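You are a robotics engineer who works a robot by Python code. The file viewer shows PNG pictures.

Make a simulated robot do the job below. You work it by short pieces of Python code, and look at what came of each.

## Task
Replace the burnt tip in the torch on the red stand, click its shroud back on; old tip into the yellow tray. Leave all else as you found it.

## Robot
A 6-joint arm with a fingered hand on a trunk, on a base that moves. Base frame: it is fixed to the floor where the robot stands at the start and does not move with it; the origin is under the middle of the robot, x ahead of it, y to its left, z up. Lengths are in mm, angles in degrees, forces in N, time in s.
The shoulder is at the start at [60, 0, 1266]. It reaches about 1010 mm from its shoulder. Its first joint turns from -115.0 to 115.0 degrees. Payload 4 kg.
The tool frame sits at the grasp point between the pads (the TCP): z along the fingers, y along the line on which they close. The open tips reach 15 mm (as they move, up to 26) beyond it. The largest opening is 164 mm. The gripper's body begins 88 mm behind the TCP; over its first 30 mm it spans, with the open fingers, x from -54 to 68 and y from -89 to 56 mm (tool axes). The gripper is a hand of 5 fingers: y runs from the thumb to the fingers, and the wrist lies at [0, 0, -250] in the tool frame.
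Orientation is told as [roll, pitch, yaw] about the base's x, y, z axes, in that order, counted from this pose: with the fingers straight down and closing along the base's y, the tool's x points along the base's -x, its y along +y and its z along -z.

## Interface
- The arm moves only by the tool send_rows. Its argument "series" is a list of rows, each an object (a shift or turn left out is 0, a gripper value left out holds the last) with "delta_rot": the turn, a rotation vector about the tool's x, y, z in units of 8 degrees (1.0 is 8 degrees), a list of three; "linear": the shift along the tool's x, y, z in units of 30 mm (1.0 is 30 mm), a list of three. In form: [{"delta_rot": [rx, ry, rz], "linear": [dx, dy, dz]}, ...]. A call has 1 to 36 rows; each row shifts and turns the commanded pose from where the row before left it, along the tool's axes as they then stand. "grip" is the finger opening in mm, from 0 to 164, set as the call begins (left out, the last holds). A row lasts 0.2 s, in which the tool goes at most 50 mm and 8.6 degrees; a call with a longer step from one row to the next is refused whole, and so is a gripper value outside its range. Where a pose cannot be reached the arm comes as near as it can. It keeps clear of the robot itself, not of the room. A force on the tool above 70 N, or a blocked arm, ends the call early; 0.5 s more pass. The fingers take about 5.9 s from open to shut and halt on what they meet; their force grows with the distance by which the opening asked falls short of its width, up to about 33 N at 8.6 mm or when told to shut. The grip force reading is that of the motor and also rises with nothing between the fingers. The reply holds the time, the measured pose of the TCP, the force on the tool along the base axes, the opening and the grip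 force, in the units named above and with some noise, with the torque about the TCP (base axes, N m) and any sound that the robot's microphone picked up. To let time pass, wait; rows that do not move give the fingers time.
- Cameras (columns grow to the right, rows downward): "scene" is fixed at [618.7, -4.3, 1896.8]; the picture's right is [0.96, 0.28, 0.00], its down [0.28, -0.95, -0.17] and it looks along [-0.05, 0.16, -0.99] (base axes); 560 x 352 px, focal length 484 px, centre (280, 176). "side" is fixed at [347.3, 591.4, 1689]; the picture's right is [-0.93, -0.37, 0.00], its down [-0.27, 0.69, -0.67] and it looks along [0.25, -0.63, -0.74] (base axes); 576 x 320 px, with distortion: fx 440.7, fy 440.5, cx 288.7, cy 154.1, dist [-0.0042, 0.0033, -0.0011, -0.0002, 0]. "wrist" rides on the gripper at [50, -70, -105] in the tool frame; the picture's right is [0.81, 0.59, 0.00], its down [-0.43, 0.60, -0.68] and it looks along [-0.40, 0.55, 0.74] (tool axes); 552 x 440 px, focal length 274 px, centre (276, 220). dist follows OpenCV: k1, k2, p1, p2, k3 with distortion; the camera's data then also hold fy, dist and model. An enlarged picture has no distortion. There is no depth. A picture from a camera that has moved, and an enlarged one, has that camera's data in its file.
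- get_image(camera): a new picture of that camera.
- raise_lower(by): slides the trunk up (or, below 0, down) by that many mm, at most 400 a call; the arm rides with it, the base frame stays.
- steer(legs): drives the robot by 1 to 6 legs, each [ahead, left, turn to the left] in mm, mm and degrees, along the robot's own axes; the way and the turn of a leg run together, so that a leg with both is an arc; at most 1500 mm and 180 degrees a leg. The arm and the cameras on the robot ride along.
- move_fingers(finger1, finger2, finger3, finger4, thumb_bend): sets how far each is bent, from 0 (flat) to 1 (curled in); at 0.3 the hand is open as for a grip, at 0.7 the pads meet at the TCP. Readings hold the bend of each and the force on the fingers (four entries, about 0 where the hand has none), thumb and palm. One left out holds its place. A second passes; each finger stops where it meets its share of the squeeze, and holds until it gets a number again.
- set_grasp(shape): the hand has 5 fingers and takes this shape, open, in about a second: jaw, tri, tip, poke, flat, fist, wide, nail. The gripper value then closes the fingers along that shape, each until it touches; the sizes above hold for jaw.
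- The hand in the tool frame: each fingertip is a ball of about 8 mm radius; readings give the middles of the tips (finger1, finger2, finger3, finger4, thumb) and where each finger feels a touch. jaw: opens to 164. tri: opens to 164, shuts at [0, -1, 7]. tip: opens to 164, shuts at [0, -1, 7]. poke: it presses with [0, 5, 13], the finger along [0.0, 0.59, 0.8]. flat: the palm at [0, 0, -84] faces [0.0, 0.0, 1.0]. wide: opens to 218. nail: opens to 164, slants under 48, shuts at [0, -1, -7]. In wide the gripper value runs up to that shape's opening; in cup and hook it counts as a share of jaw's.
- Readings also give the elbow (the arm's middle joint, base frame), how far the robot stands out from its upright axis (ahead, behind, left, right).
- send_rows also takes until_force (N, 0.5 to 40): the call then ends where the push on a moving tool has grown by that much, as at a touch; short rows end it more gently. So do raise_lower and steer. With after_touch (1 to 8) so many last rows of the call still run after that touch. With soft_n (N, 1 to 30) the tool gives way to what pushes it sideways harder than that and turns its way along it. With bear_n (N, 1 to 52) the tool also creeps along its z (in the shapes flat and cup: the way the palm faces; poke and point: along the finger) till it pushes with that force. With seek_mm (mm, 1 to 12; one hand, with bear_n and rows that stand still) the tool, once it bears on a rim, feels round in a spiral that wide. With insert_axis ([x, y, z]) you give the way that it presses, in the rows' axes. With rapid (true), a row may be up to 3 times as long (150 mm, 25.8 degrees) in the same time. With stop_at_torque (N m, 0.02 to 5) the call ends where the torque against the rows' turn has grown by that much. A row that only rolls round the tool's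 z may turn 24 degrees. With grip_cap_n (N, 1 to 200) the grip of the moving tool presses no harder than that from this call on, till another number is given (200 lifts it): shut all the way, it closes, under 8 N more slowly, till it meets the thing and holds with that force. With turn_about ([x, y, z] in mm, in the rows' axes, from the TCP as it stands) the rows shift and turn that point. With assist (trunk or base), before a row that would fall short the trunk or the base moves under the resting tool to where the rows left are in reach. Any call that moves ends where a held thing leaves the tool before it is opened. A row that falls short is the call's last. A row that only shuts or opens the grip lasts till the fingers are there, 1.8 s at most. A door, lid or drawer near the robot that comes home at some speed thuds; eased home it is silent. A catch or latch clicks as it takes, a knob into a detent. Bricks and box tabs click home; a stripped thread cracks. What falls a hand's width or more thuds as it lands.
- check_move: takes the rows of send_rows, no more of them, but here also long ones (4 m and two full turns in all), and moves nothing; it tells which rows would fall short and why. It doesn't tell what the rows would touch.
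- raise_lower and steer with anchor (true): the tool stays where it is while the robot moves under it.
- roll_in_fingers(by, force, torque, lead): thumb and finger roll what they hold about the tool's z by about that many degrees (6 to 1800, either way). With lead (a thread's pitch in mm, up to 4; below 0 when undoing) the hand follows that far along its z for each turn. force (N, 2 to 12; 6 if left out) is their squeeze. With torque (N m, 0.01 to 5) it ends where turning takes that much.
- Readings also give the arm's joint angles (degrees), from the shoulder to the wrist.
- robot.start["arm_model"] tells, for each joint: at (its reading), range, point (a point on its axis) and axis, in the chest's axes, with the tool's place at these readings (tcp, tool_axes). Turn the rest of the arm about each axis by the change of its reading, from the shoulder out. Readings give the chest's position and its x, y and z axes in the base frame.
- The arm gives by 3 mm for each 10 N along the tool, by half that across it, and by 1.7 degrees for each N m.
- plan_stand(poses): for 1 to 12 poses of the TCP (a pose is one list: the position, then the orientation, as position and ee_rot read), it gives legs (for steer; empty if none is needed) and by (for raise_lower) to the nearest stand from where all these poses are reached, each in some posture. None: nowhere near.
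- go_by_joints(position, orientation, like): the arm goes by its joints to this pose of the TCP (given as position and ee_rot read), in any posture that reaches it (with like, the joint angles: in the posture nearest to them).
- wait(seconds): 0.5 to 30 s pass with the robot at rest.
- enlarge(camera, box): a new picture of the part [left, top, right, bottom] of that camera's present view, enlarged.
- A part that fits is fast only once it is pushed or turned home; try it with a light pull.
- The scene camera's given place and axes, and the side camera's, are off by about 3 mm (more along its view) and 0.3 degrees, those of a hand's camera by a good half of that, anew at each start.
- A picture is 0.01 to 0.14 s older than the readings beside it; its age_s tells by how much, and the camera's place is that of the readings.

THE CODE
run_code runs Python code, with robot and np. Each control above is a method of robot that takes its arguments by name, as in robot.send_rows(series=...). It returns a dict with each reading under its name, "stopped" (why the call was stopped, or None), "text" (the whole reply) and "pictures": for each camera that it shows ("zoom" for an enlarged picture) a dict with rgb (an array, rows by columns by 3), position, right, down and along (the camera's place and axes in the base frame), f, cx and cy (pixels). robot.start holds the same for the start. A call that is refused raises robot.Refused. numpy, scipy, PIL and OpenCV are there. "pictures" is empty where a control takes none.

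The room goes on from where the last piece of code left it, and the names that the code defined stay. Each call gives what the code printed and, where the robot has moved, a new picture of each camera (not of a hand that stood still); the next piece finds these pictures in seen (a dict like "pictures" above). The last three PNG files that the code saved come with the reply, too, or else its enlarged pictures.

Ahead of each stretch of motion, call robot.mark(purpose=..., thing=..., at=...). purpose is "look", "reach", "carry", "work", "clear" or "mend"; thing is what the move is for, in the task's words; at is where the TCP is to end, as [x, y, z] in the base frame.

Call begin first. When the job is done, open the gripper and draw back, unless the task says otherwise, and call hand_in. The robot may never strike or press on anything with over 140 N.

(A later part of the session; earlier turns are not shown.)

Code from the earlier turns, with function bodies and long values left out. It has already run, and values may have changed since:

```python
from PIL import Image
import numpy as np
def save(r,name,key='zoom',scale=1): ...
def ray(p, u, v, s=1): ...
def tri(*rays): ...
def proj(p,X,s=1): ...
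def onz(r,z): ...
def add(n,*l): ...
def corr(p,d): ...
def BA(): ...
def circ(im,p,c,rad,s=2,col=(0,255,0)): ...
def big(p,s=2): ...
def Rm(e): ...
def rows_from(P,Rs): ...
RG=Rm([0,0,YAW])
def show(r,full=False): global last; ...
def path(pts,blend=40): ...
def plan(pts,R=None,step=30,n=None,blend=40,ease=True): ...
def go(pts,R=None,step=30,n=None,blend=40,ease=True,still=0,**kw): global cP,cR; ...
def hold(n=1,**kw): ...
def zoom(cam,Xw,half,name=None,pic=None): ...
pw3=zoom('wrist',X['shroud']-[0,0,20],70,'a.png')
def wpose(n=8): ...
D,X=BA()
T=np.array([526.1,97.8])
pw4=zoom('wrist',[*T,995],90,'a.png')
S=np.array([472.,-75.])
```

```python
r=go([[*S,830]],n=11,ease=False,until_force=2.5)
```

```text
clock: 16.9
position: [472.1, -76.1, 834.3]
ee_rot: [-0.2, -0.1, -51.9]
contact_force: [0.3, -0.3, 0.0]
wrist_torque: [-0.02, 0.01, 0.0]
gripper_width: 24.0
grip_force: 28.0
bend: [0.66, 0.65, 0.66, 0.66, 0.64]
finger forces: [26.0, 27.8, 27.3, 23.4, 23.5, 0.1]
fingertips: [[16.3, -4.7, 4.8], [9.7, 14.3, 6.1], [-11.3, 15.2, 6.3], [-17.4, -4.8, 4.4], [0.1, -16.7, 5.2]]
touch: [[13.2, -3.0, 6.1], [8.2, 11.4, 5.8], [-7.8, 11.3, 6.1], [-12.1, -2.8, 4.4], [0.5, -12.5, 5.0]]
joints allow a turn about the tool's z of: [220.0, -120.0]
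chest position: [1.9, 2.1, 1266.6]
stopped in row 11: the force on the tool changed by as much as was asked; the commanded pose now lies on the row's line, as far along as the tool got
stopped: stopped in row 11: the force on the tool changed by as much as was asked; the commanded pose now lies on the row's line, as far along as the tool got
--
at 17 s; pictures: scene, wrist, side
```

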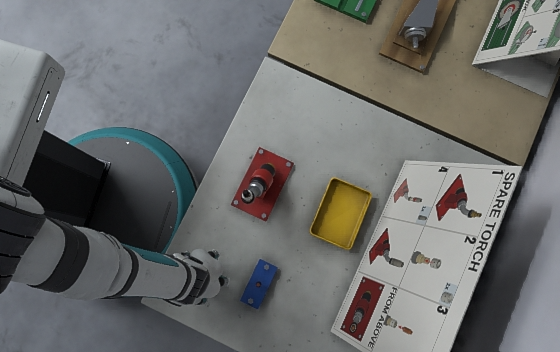

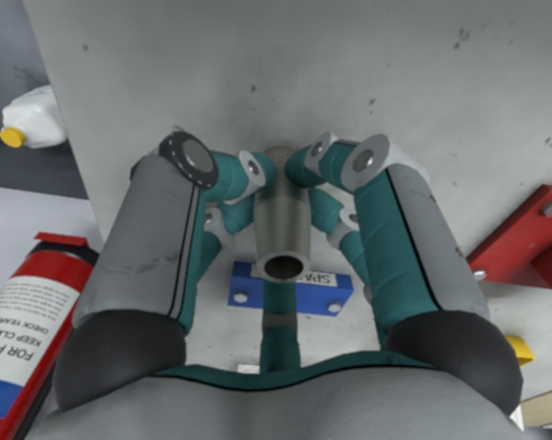

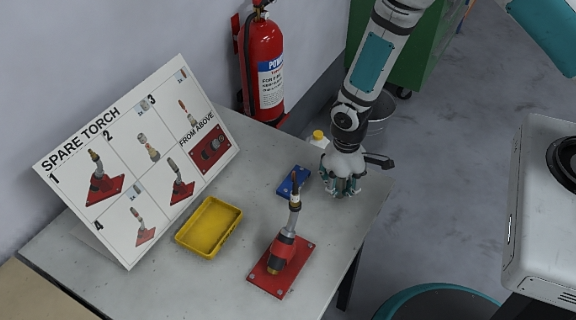

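```python
cP=np.array([*S,834.0]); ZS=834.0
robot.mark(purpose='clear',thing='shroud',at=[*S,925])
r=hold(1,grip=46)
r=go([[*S,925]],n=5)
robot.mark(purpose='reach',thing='burnt tip',at=[*T,1014])
r=robot.set_grasp(shape='tip');show(r)
r=go([[S[0]+10,S[1]+10,1080],[*T,1085],[*T,1055]],n=18,blend=70,grip=30)
pw8=zoom('wrist',[*T,1035],90,'a.png')
ps8=zoom('side',[*T,1025],48,'b.png')
ps9=zoom('side',[*S,835],48,'c.png')
```

```text
clock: 18.3
position: [472.0, -76.0, 834.4]
ee_rot: [-0.2, -0.1, -51.9]
contact_force: [0.1, 0.2, 0.3]
mean force: [0.08, -0.15, 0.41]
wrist_torque: [-0.03, 0.02, -0.01]
gripper_width: 46.6
grip_force: 0.0
bend: [0.59, 0.59, 0.59, 0.59, 0.59]
finger forces: [0.0, 0.1, 0.0, 0.0, 0.0, 0.0]
fingertips: [[30.0, -9.7, 6.6], [18.8, 25.1, 5.8], [-17.5, 25.9, 7.1], [-28.5, -9.0, 6.1], [-0.1, -31.2, 6.3]]
joints allow a turn about the tool's z of: [220.0, -120.0]
chest position: [1.8, 2.1, 1266.7]
stopped: None
--
clock: 19.7
position: [471.2, -75.5, 924.6]
ee_rot: [-0.2, -0.1, -51.9]
contact_force: [0.0, -0.2, 0.2]
wrist_torque: [0.01, -0.01, 0.0]
gripper_width: 46.6
grip_force: 0.0
bend: [0.59, 0.59, 0.58, 0.59, 0.59]
finger forces: [0.0, 0.0, 0.0, 0.1, 0.0, 0.0]
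fingertips: [[30.0, -9.7, 6.6], [18.8, 25.1, 5.8], [-18.0, 26.3, 7.2], [-28.4, -8.7, 7.3], [-0.1, -31.2, 6.3]]
joints allow a turn about the tool's z of: [220.0, -120.0]
chest position: [1.9, 0.1, 1265.2]
stopped: None
--
clock: 20.6
position: [471.4, -75.3, 924.6]
ee_rot: [-0.2, -0.1, -51.9]
contact_force: [0.2, -0.3, 0.7]
wrist_torque: [-0.02, 0.01, -0.01]
gripper_width: 157.4
grip_force: 0.1
bend: [0.13, 0.31, 0.31, 0.15, 0.32]
finger forces: [0.0, 0.1, 0.1, 0.1, 0.0, 0.1]
fingertips: [[105.2, -34.2, -3.4], [52.1, 71.2, 7.2], [-52.6, 71.5, 6.9], [-103.5, -33.0, -4.6], [0.3, -88.9, 7.3]]
chest position: [2.2, 0.1, 1265.3]
stopped: None
--
clock: 24.6
position: [526.5, 97.1, 1054.5]
ee_rot: [-0.2, -0.1, -51.9]
contact_force: [-0.4, 0.1, 0.1]
wrist_torque: [0.0, 0.01, 0.0]
gripper_width: 31.3
grip_force: 0.0
bend: [0.04, 0.63, 0.63, 0.0, 0.62]
finger forces: [0.0, 0.0, 0.1, 0.1, 0.0, 0.0]
fingertips: [[109.8, -36.9, -7.7], [14.3, 19.3, 6.7], [-14.0, 19.5, 6.7], [-112.7, -36.7, -10.5], [0.4, -23.5, 6.4]]
joints allow a turn about the tool's z of: [200.0, -140.0]
chest position: [2.4, 1.6, 1265.4]
stopped: None
--
at 25 s; pictures: scene, wrist, side, a.png, b.png, c.png
```

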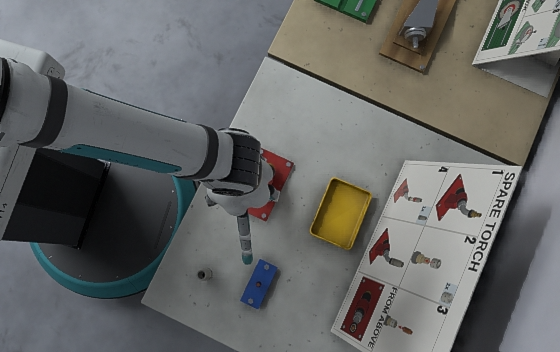

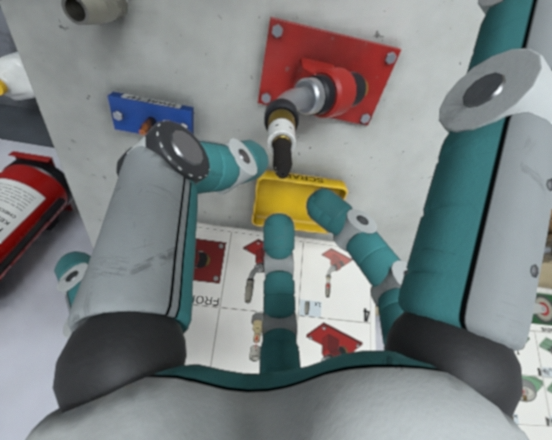

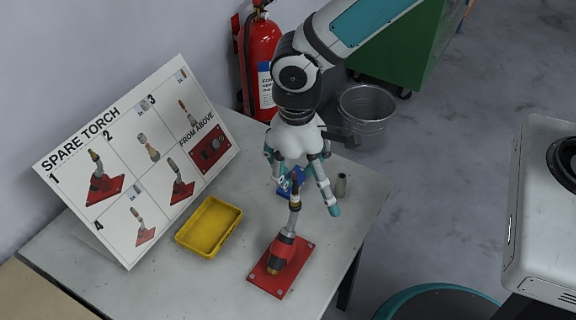

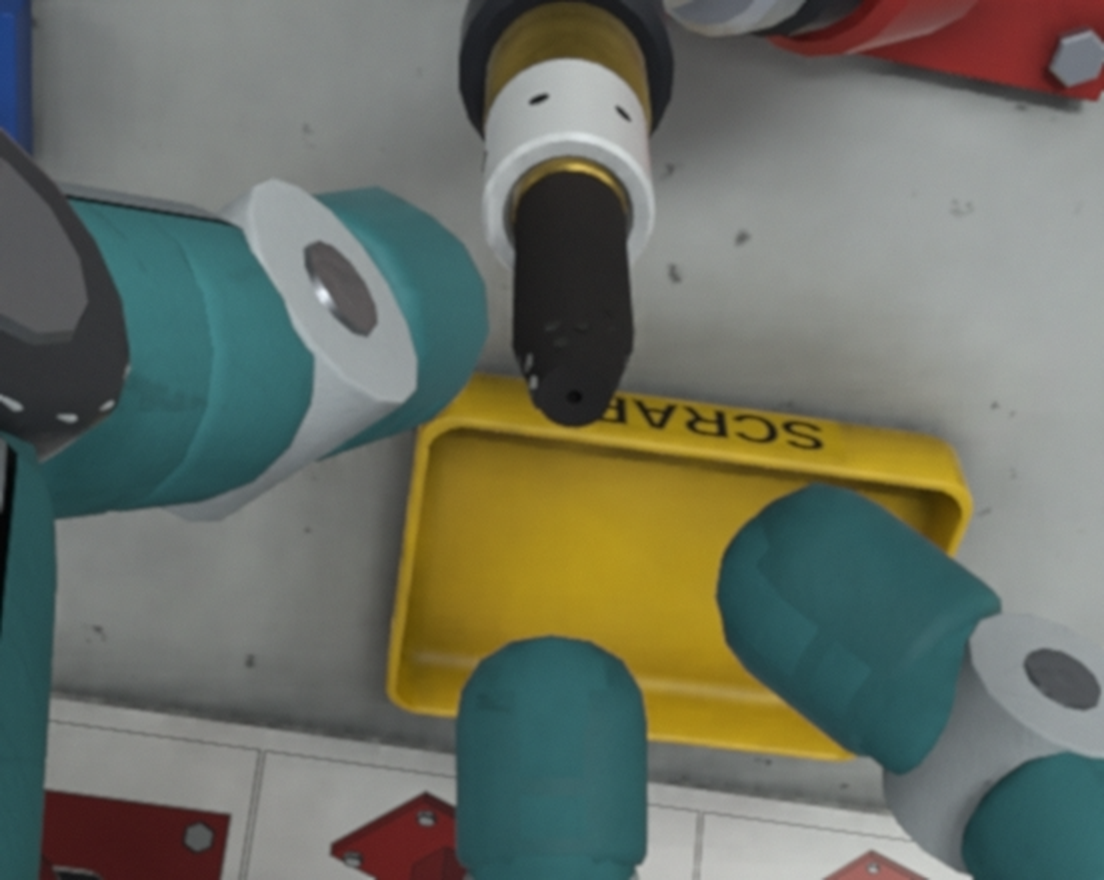

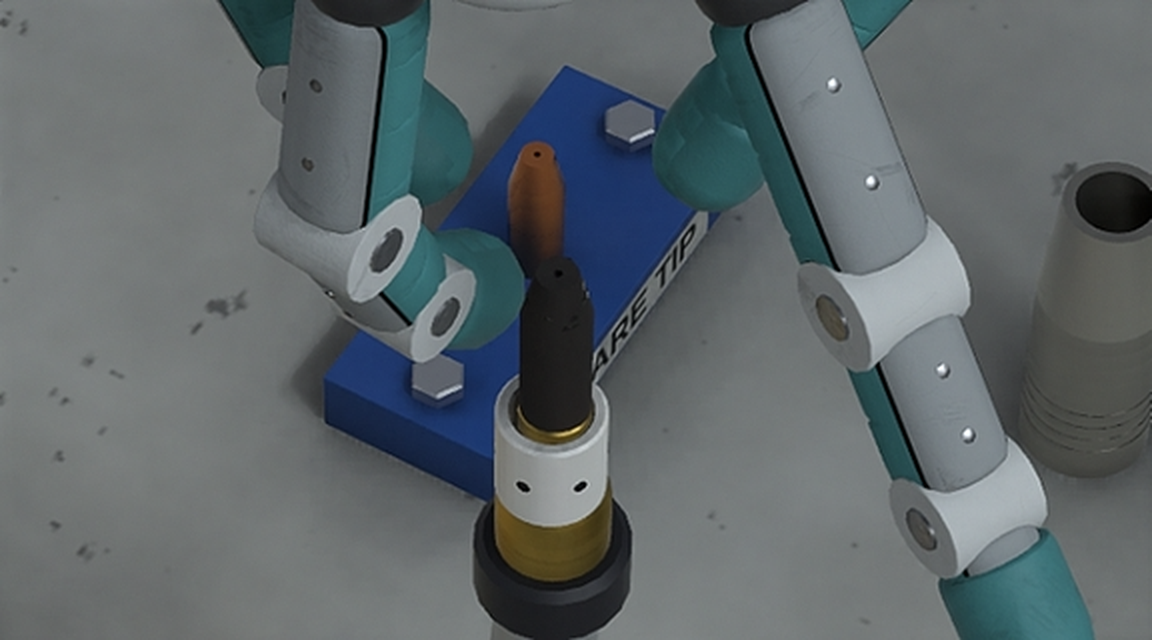

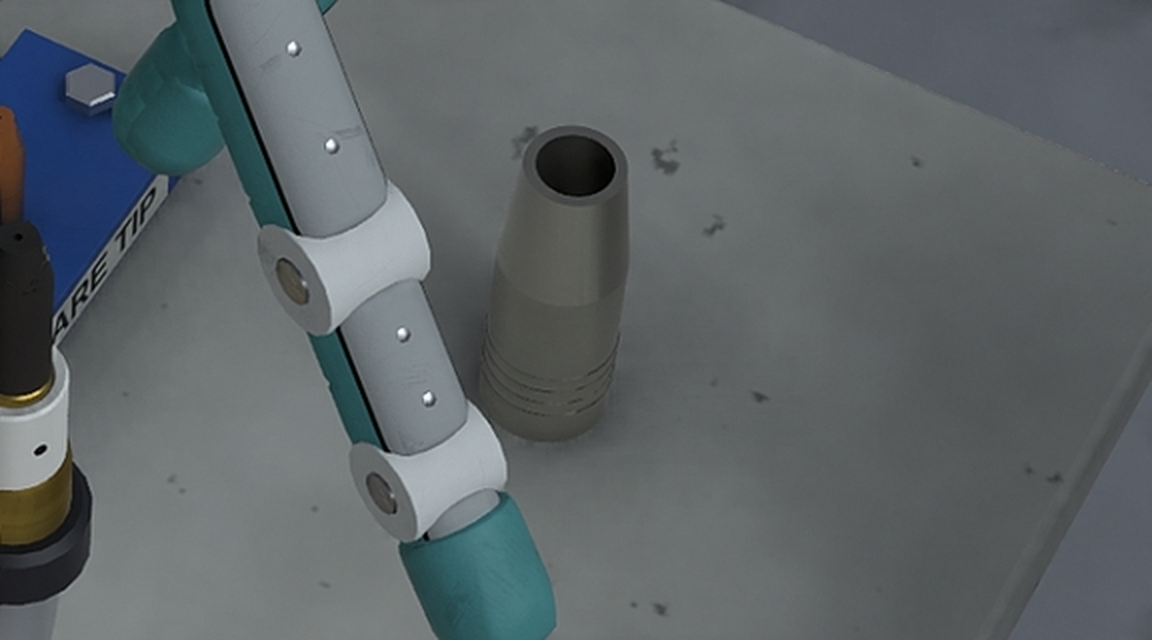

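```python
WT=dict(position=np.array([50.5,-69.6,-105.]),right=np.array([0.809,0.5878,0]),down=np.array([-0.4331,0.5957,-0.6765]),along=np.array([-0.3975,0.5475,0.7364]))
def tp(p): q=dict(p);q.update(WT);return q
def planez(p,u,v,z): return onz(ray(tp(p),u,v,2),z)
for z in (-29,-30,-31,-32,-33): 
    a=planez(pw4,592,775,z);b=planez(pw8,574,397,z+59);c=planez(pw3,608,553,z+74)
    print(z,(RG@a).round(1),(RG@b).round(1),(RG@c).round(1))
qs=corr(ps8,D['side'])
print(onz(ray(qs,558,274,2),1027.5))
im=big(ps8)
for dz,rad in [(0,3.3),(-11,6),(-34,6),(-35.5,9.7),(-55,9.7),(-71,10)]: circ(im,qs,X['old']+[0,0,dz],rad)
Image.fromarray(im).save('a.png')
im=big(pw8);b=planez(pw8,574,397,28)
for dz,rad in [(0,3.3),(-11,6),(-34,6),(-35.5,9.7),(-55,9.7),(-71,10)]: circ(im,tp(pw8),b-[0,0,dz],rad)
Image.fromarray(im).save('b.png')
```

```text
-29 [ 5.9  3.  29. ] [  1.6   3.9 -30. ] [  2.5   3.3 -45. ]
-30 [ 4.7  2.9 30. ] [  1.    3.8 -29. ] [  1.9   3.2 -44. ]
-31 [ 3.5  2.8 31. ] [  0.3   3.8 -28. ] [  1.3   3.2 -43. ]
-32 [ 2.3  2.8 32. ] [ -0.3   3.7 -27. ] [  0.7   3.1 -42. ]
-33 [ 1.1  2.7 33. ] [ -1.    3.7 -26. ] [  0.1   3.1 -41. ]
[ 527.83929841   99.1141689  1027.5       ]
at 25 s; pictures: a.png, b.png
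```

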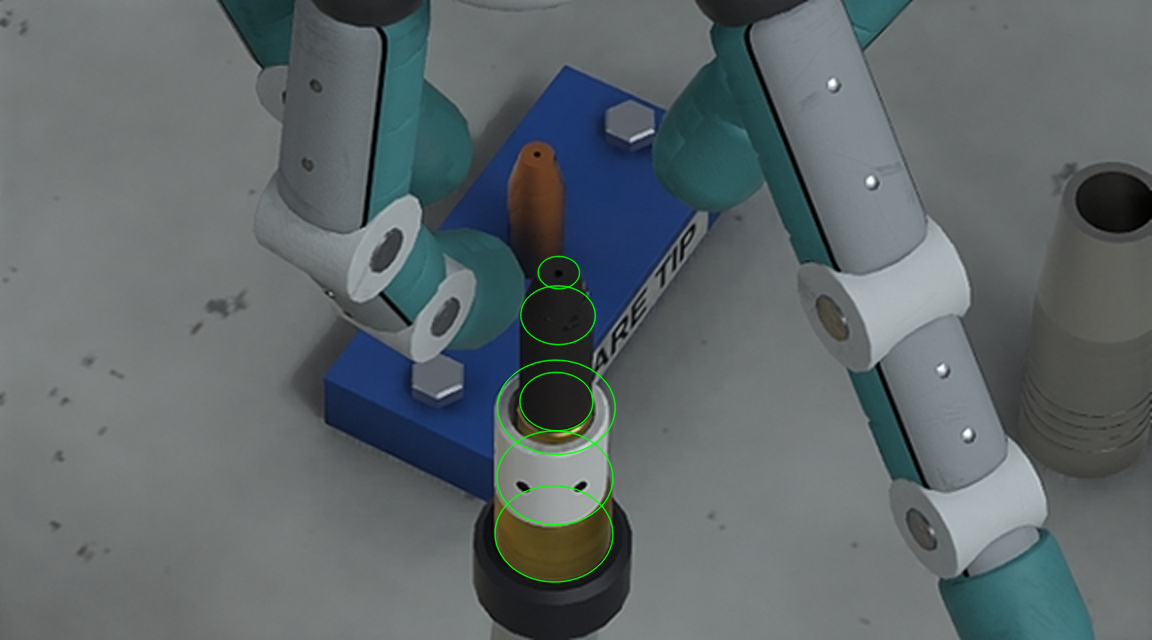

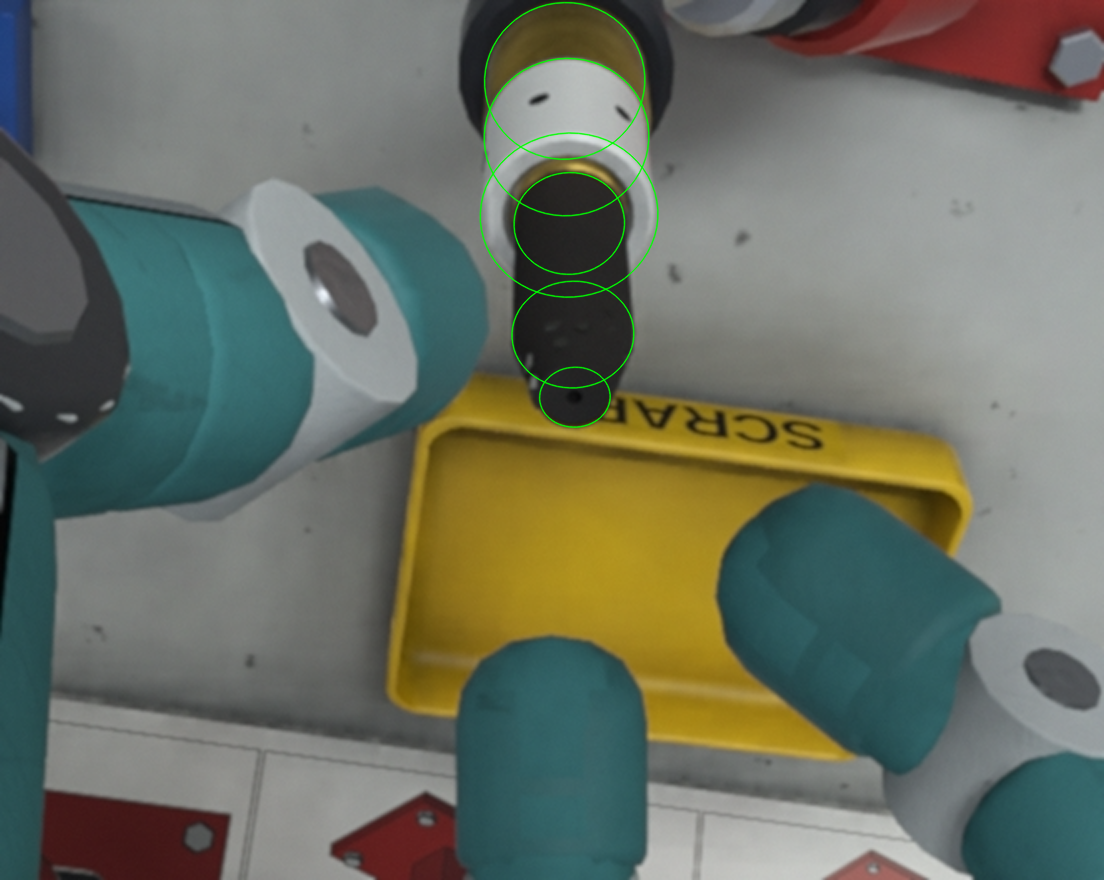

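```python
T2=T+[-0.7,0.9]
robot.mark(purpose='reach',thing='burnt tip',at=[*T2,1014])
r=go([[*T2,1014]],n=5,grip=22)
pw10=zoom('wrist',[*T,1005],90)
r=hold(4,grip=3)
pw11=zoom('wrist',[*T,1005],90,'a.png')
ps11=zoom('side',[*T,1005],48,'b.png')
```

```text
clock: 26.2
position: [524.7, 98.8, 1013.6]
ee_rot: [-0.2, -0.2, -51.9]
contact_force: [0.4, 0.0, 0.7]
wrist_torque: [-0.01, 0.03, 0.03]
gripper_width: 23.2
grip_force: 0.1
bend: [0.0, 0.64, 0.65, 0.0, 0.64]
finger forces: [0.1, 0.1, 0.0, 0.0, 0.0, 0.0]
fingertips: [[113.1, -37.1, -11.3], [12.7, 15.9, 6.1], [-10.9, 16.1, 6.1], [-112.7, -36.7, -10.5], [-0.1, -19.0, 7.2]]
joints allow a turn about the tool's z of: [200.0, -140.0]
chest position: [2.4, 1.6, 1265.3]
stopped: None
--
clock: 28.7
position: [524.8, 98.6, 1013.1]
ee_rot: [-0.2, -0.1, -51.9]
contact_force: [-0.8, 0.2, 0.0]
mean force: [0.11, 0.06, 0.18]
wrist_torque: [0.03, 0.03, -0.03]
gripper_width: 8.5
grip_force: 32.8
bend: [0.26, 0.69, 0.69, 0.27, 0.68]
finger forces: [0.0, 18.2, 19.2, 0.1, 29.4, 0.0]
fingertips: [[90.1, -28.7, 4.6], [7.1, 9.8, 5.8], [-6.8, 9.6, 5.7], [-89.2, -28.5, 5.2], [0.2, -9.0, 4.8]]
touch: [-, [4.0, 6.5, 6.2], [-3.8, 4.9, 6.1], -, [0.5, -4.9, 4.9]]
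joints allow a turn about the tool's z of: [200.0, -140.0]
chest position: [2.6, 1.6, 1265.3]
stopped: None
--
at 29 s; pictures: scene, wrist, side, a.png, b.png
```

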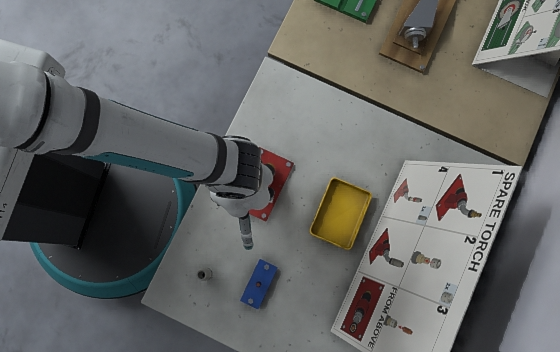

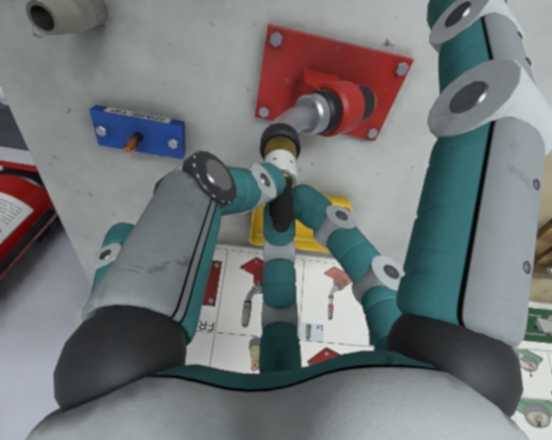

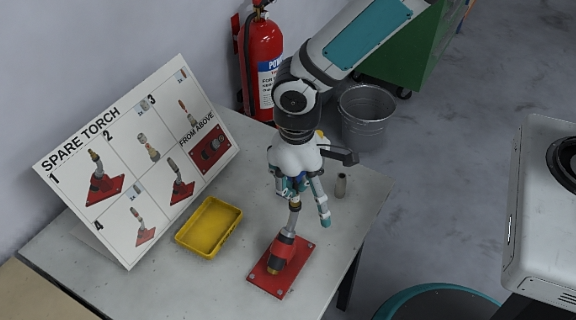

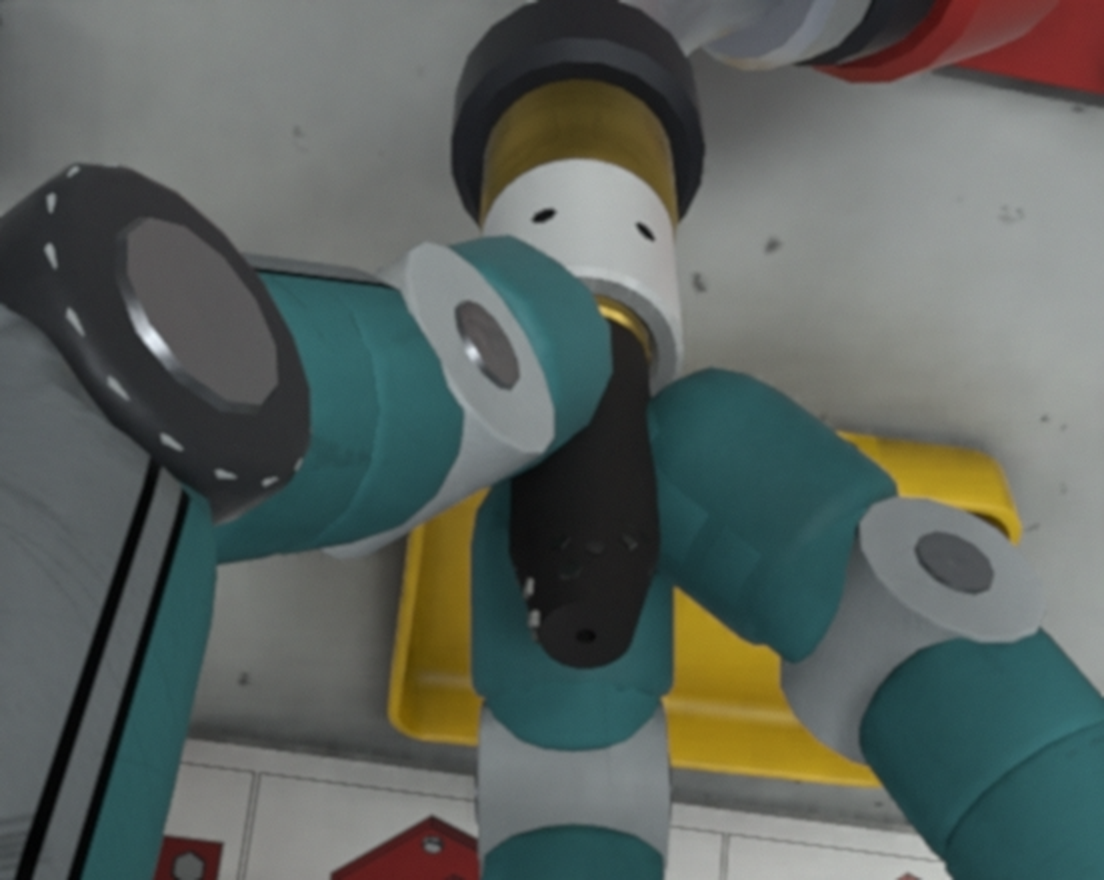

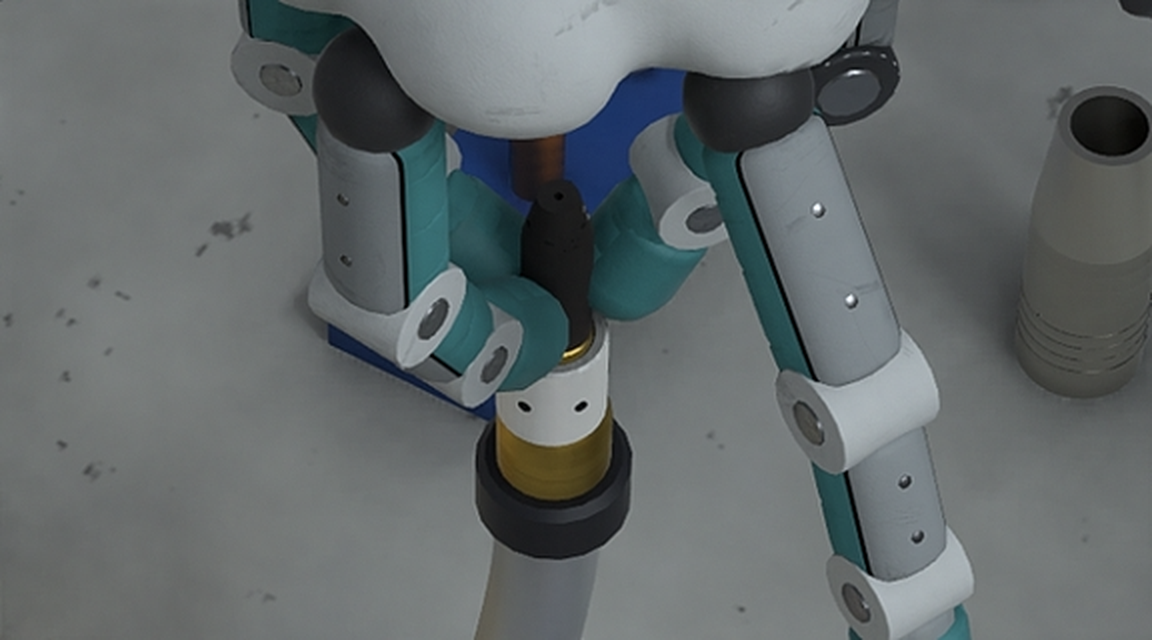

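```python
robot.mark(purpose='work',thing='burnt tip',at=[*T2,1036])
r=go([[*T2,1036]],n=9,ease=False,until_force=20)
pw12=zoom('wrist',[*T,cP[2]-9],90,'a.png')
ps12=zoom('side',[*T,1005],48,'b.png')
```

```text
clock: 30.1
position: [524.8, 98.5, 1013.4]
ee_rot: [-0.1, -0.1, -51.9]
contact_force: [0.2, 0.6, 0.1]
wrist_torque: [-0.01, -0.02, -0.02]
gripper_width: 8.5
grip_force: 32.9
bend: [0.27, 0.69, 0.69, 0.27, 0.68]
finger forces: [0.0, 18.3, 19.2, 0.0, 28.5, 0.0]
fingertips: [[90.1, -28.7, 4.6], [7.1, 9.8, 5.8], [-6.8, 9.6, 5.7], [-89.2, -28.5, 5.2], [0.2, -9.0, 4.8]]
touch: [-, [3.7, 5.4, 6.3], [-4.5, 6.3, 6.2], -, [-0.1, -4.3, 5.5]]
joints allow a turn about the tool's z of: [200.0, -140.0]
chest position: [3.8, 0.9, 1265.9]
stopped in row 5: the force on the tool changed by as much as was asked; the commanded pose now lies on the row's line, as far along as the tool got
stopped: stopped in row 5: the force on the tool changed by as much as was asked; the commanded pose now lies on the row's line, as far along as the tool got
--
at 30 s; pictures: scene, wrist, side, a.png, b.png
```

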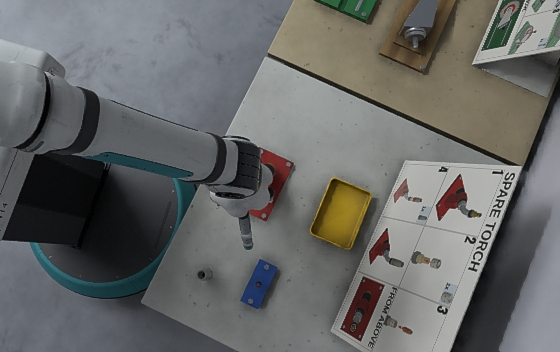

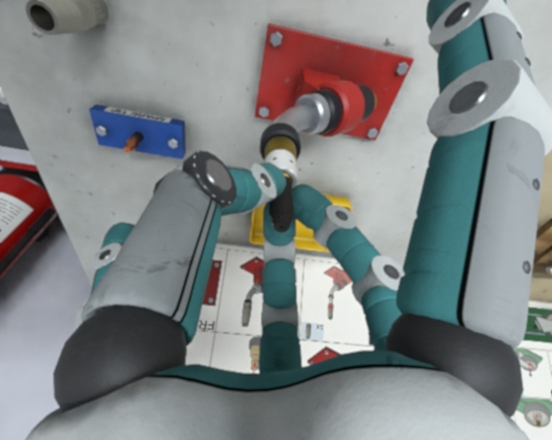

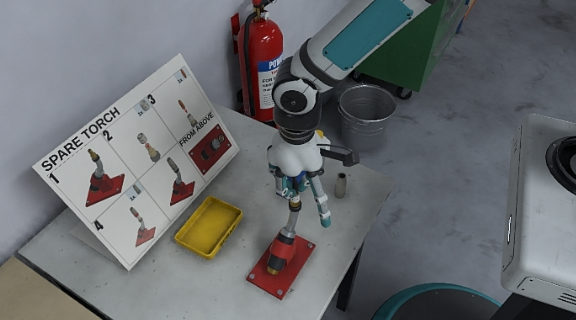

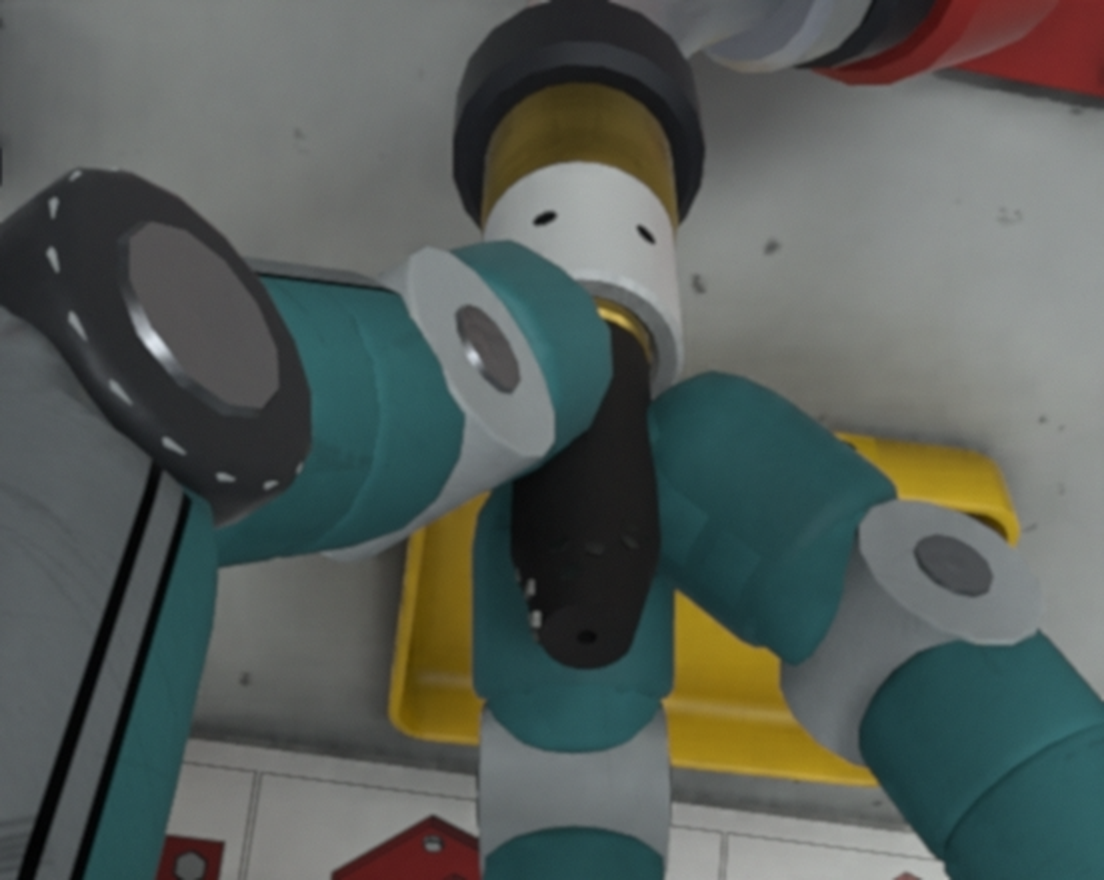

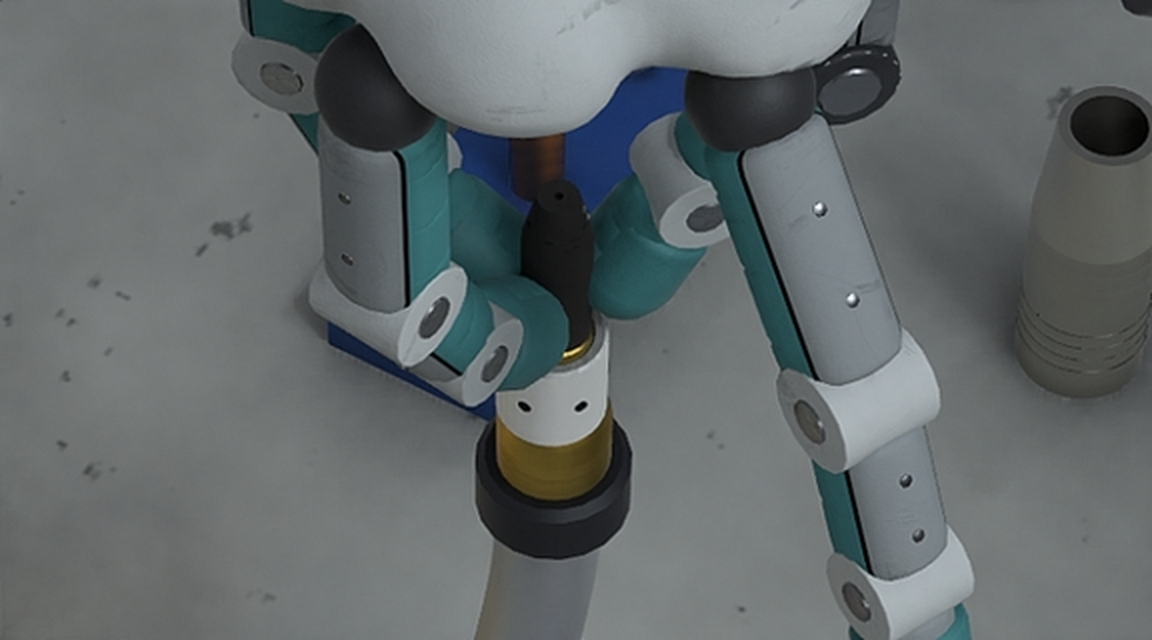

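```python
cP=np.array([*T2,1014.]); 
robot.mark(purpose='work',thing='burnt tip',at=[*T2,1014])
r=robot.send_rows(series=[{'delta_rot':[0,0,-1.0]}]*12,stop_at_torque=0.3);show(r)
pw13=zoom('wrist',[*T,cP[2]-9],90,'a.png')
ps13=zoom('side',[*T,1005],48,'b.png')
```

```text
clock: 33.0
position: [527.3, 98.2, 1012.4]
ee_rot: [-0.2, -0.2, 44.1]
contact_force: [3.2, -0.7, -0.4]
wrist_torque: [0.02, 0.0, 0.02]
gripper_width: 8.6
grip_force: 33.3
bend: [0.27, 0.68, 0.69, 0.27, 0.68]
finger forces: [0.1, 20.1, 16.7, 0.0, 30.2, 0.1]
fingertips: [[88.9, -29.1, 4.8], [7.1, 9.8, 5.8], [-6.8, 9.6, 5.7], [-89.2, -28.5, 5.2], [0.2, -9.0, 4.8]]
touch: [-, [4.1, 5.7, 6.8], [-3.0, 5.0, 5.8], -, [0.5, -4.3, 4.2]]
joints allow a turn about the tool's z of: [290.0, -50.0]
chest position: [4.2, 0.6, 1265.7]
stopped: None
--
at 33 s; pictures: scene, wrist, side, a.png, b.png
```

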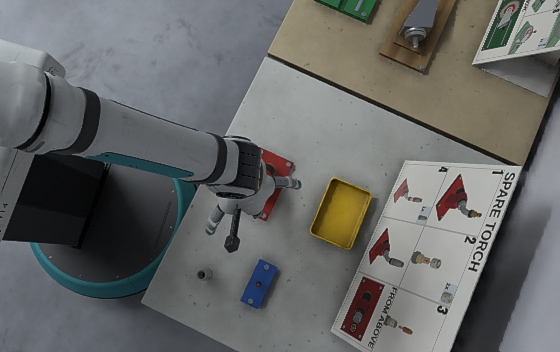

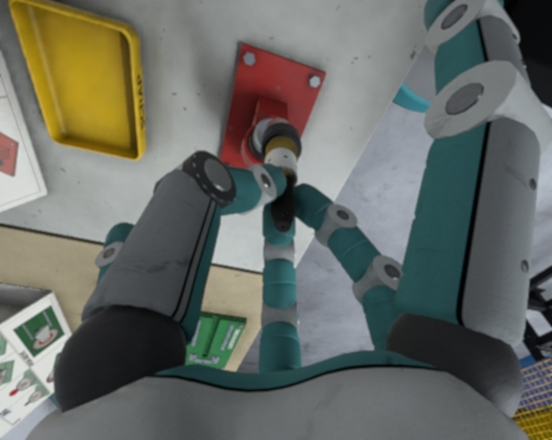

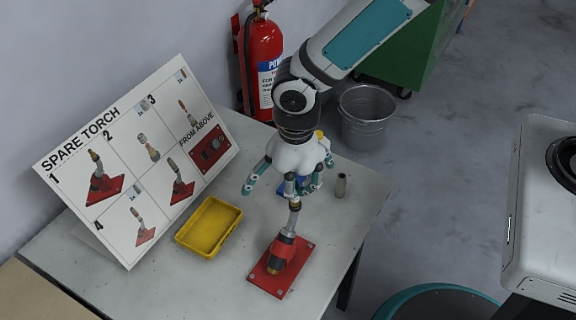

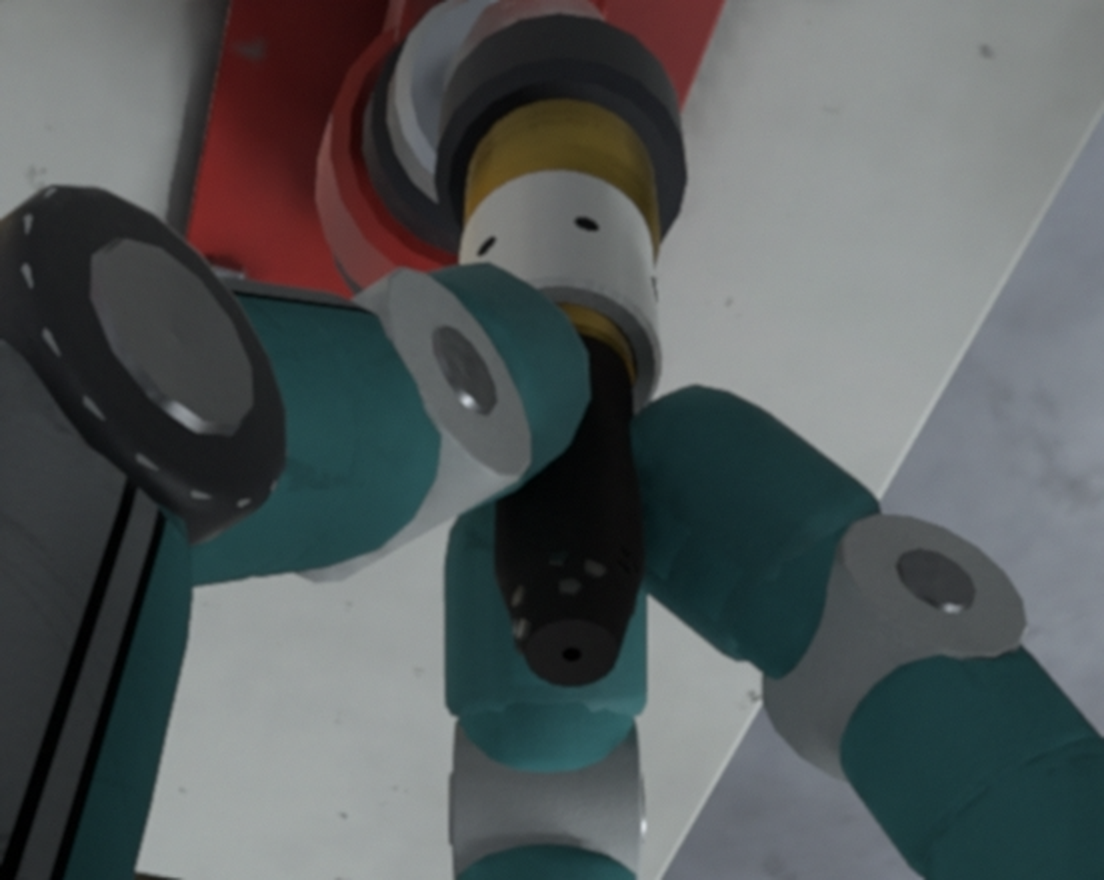

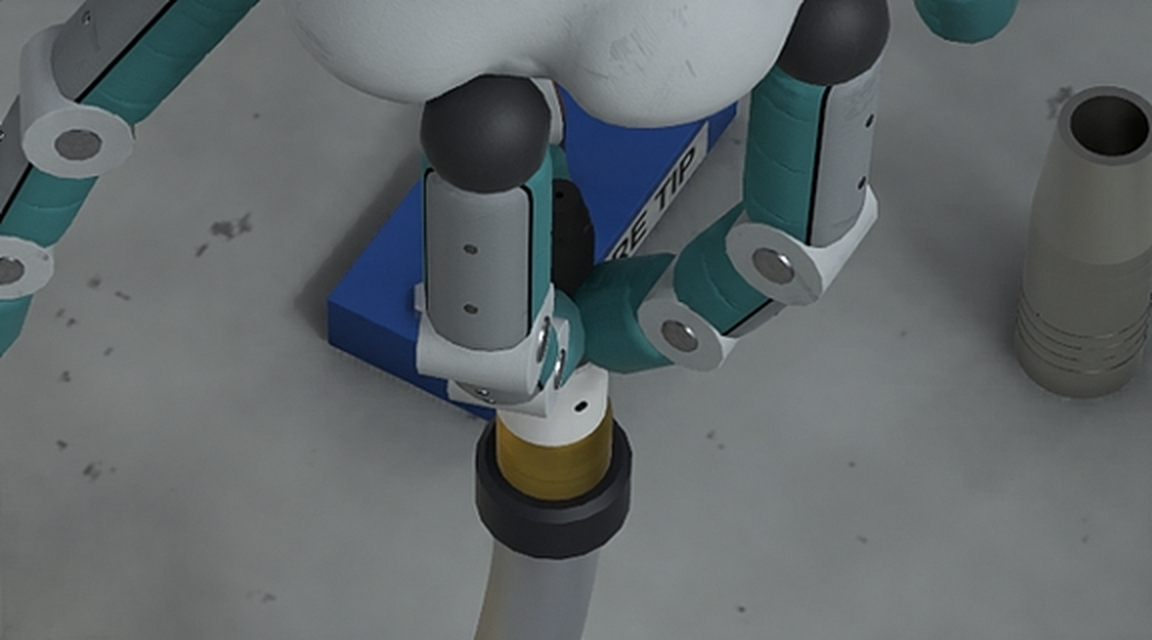

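```python
cR=Rm([0,0,44])
robot.mark(purpose='work',thing='burnt tip',at=[*T2,1018])
r=robot.roll_in_fingers(by=-900,force=8,lead=-1.0);show(r)
pw14=zoom('wrist',[*T,cP[2]-9],90,'a.png')
ps14=zoom('side',[*T,1005],48,'b.png')
```

```text
clock: 97.3
position: [525.7, 99.4, 1015.3]
ee_rot: [-0.2, 1.0, 45.0]
contact_force: [0.2, 0.0, 0.1]
mean force: [-0.38, 0.7, -0.4]
wrist_torque: [0.0, 0.01, 0.03]
gripper_width: 16.0
grip_force: 0.0
bend: [0.13, 0.66, 0.67, 0.11, 0.66]
finger forces: [0.0, 0.0, 0.0, 0.2, 0.1, 0.1]
fingertips: [[105.2, -33.8, -4.0], [9.6, 12.8, 6.3], [-8.9, 13.4, 5.6], [-106.1, -34.7, -5.0], [-0.5, -15.2, 6.5]]
chest position: [2.7, 2.6, 1265.3]
fingers rolled: -900.0
strokes: 6
stopped: None
--
at 97 s; pictures: scene, wrist, side, a.png, b.png
```

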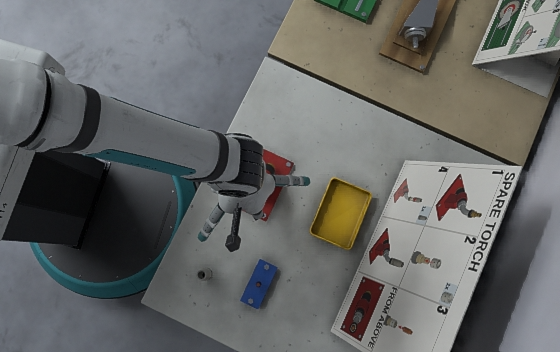

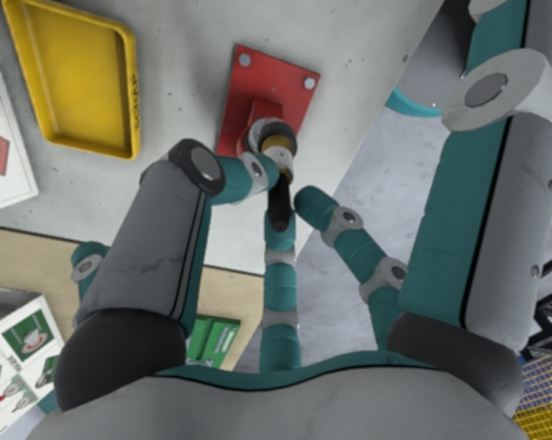

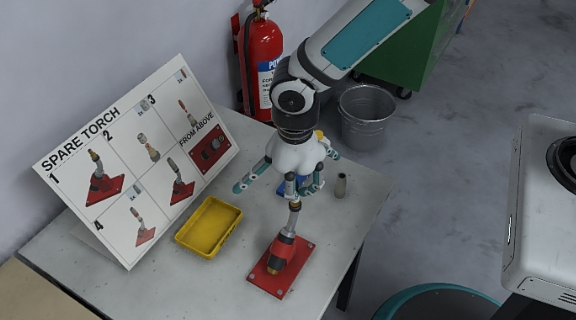

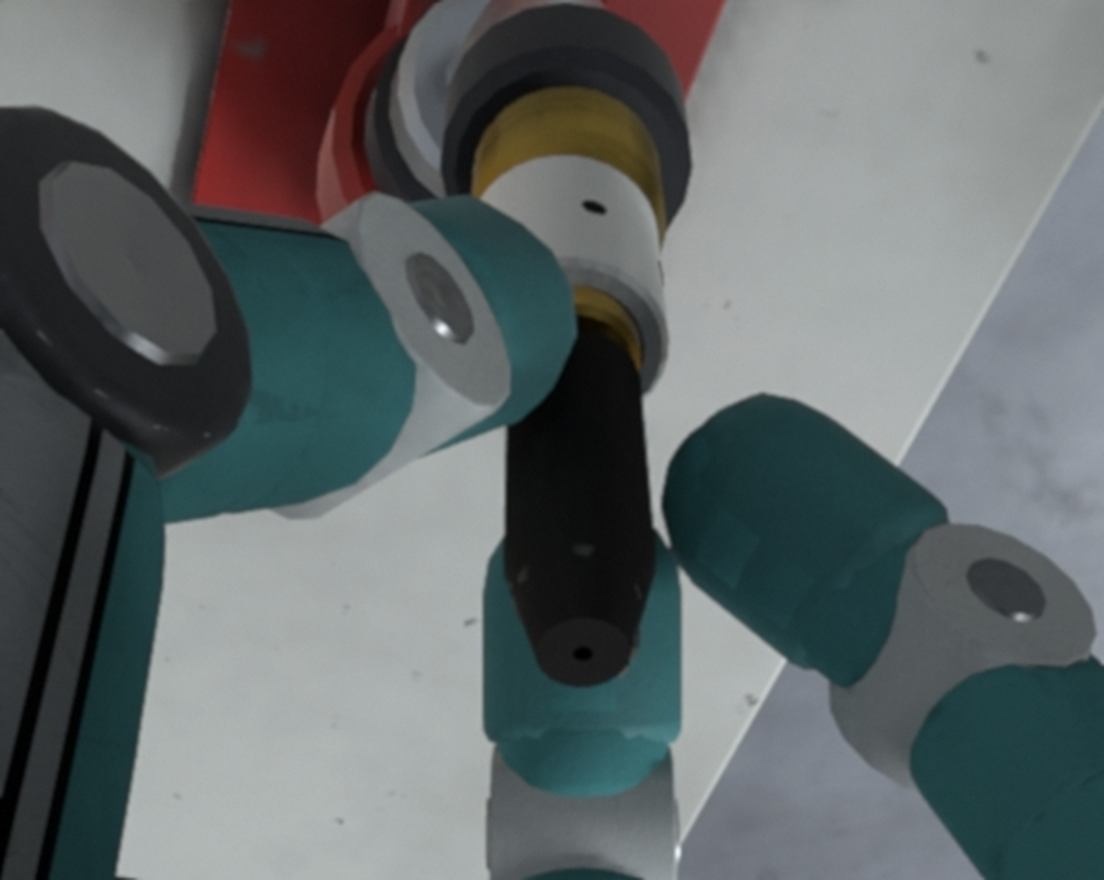

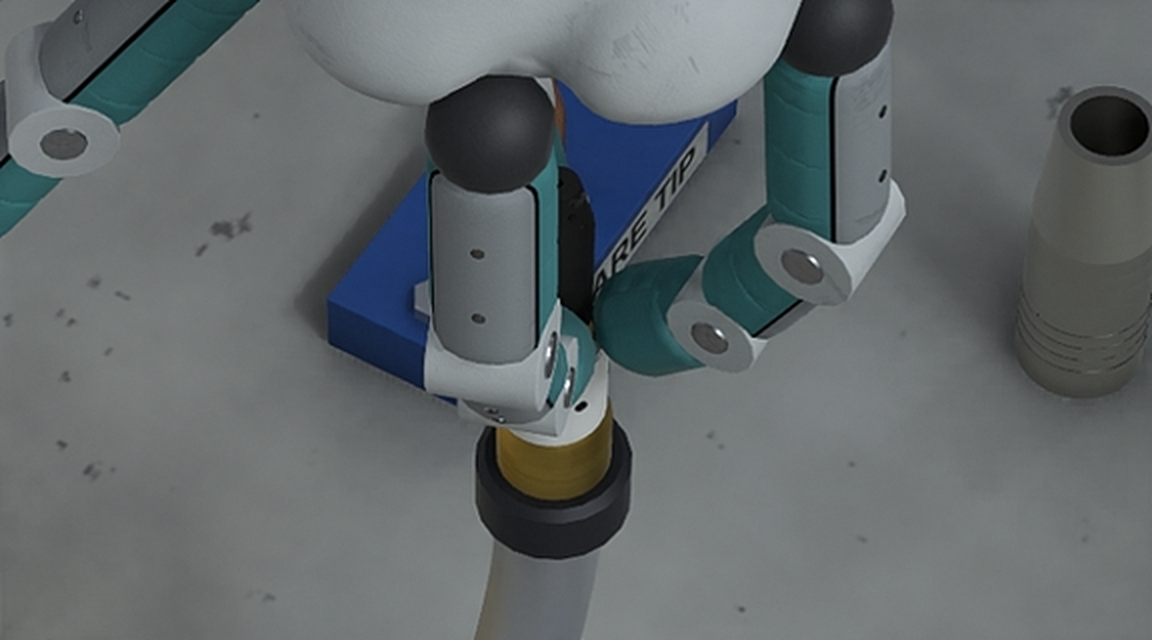

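```python
r=robot.roll_in_fingers(by=-1500,force=8,lead=-1.1);show(r)
pw15=zoom('wrist',[*T,r['position'][2]-9],90,'a.png')
ps15=zoom('side',[*T,1005],48,'b.png')
```

```text
clock: 135.6
position: [525.3, 99.0, 1021.5]
ee_rot: [0.1, 1.5, 75.7]
contact_force: [-0.6, -0.5, -0.4]
wrist_torque: [-0.01, -0.02, 0.02]
gripper_width: 9.0
grip_force: 8.1
bend: [0.19, 0.68, 0.68, 0.26, 0.68]
finger forces: [0.0, 3.7, 4.4, 0.0, 6.7, 0.0]
fingertips: [[97.3, -32.1, 1.5], [7.2, 10.0, 6.2], [-6.5, 10.1, 6.3], [-90.3, -29.6, 5.2], [-0.4, -11.7, 6.9]]
touch: [-, [2.1, 4.5, 6.2], [-3.4, 5.0, 5.9], -, [-1.0, -5.8, 6.5]]
chest position: [2.7, 2.7, 1265.3]
fingers rolled: -570.0
strokes: 4
stopped: it has come off its thread and is still held
stopped: it has come off its thread and is still held
--
at 136 s; pictures: scene, wrist, side, a.png, b.png
```

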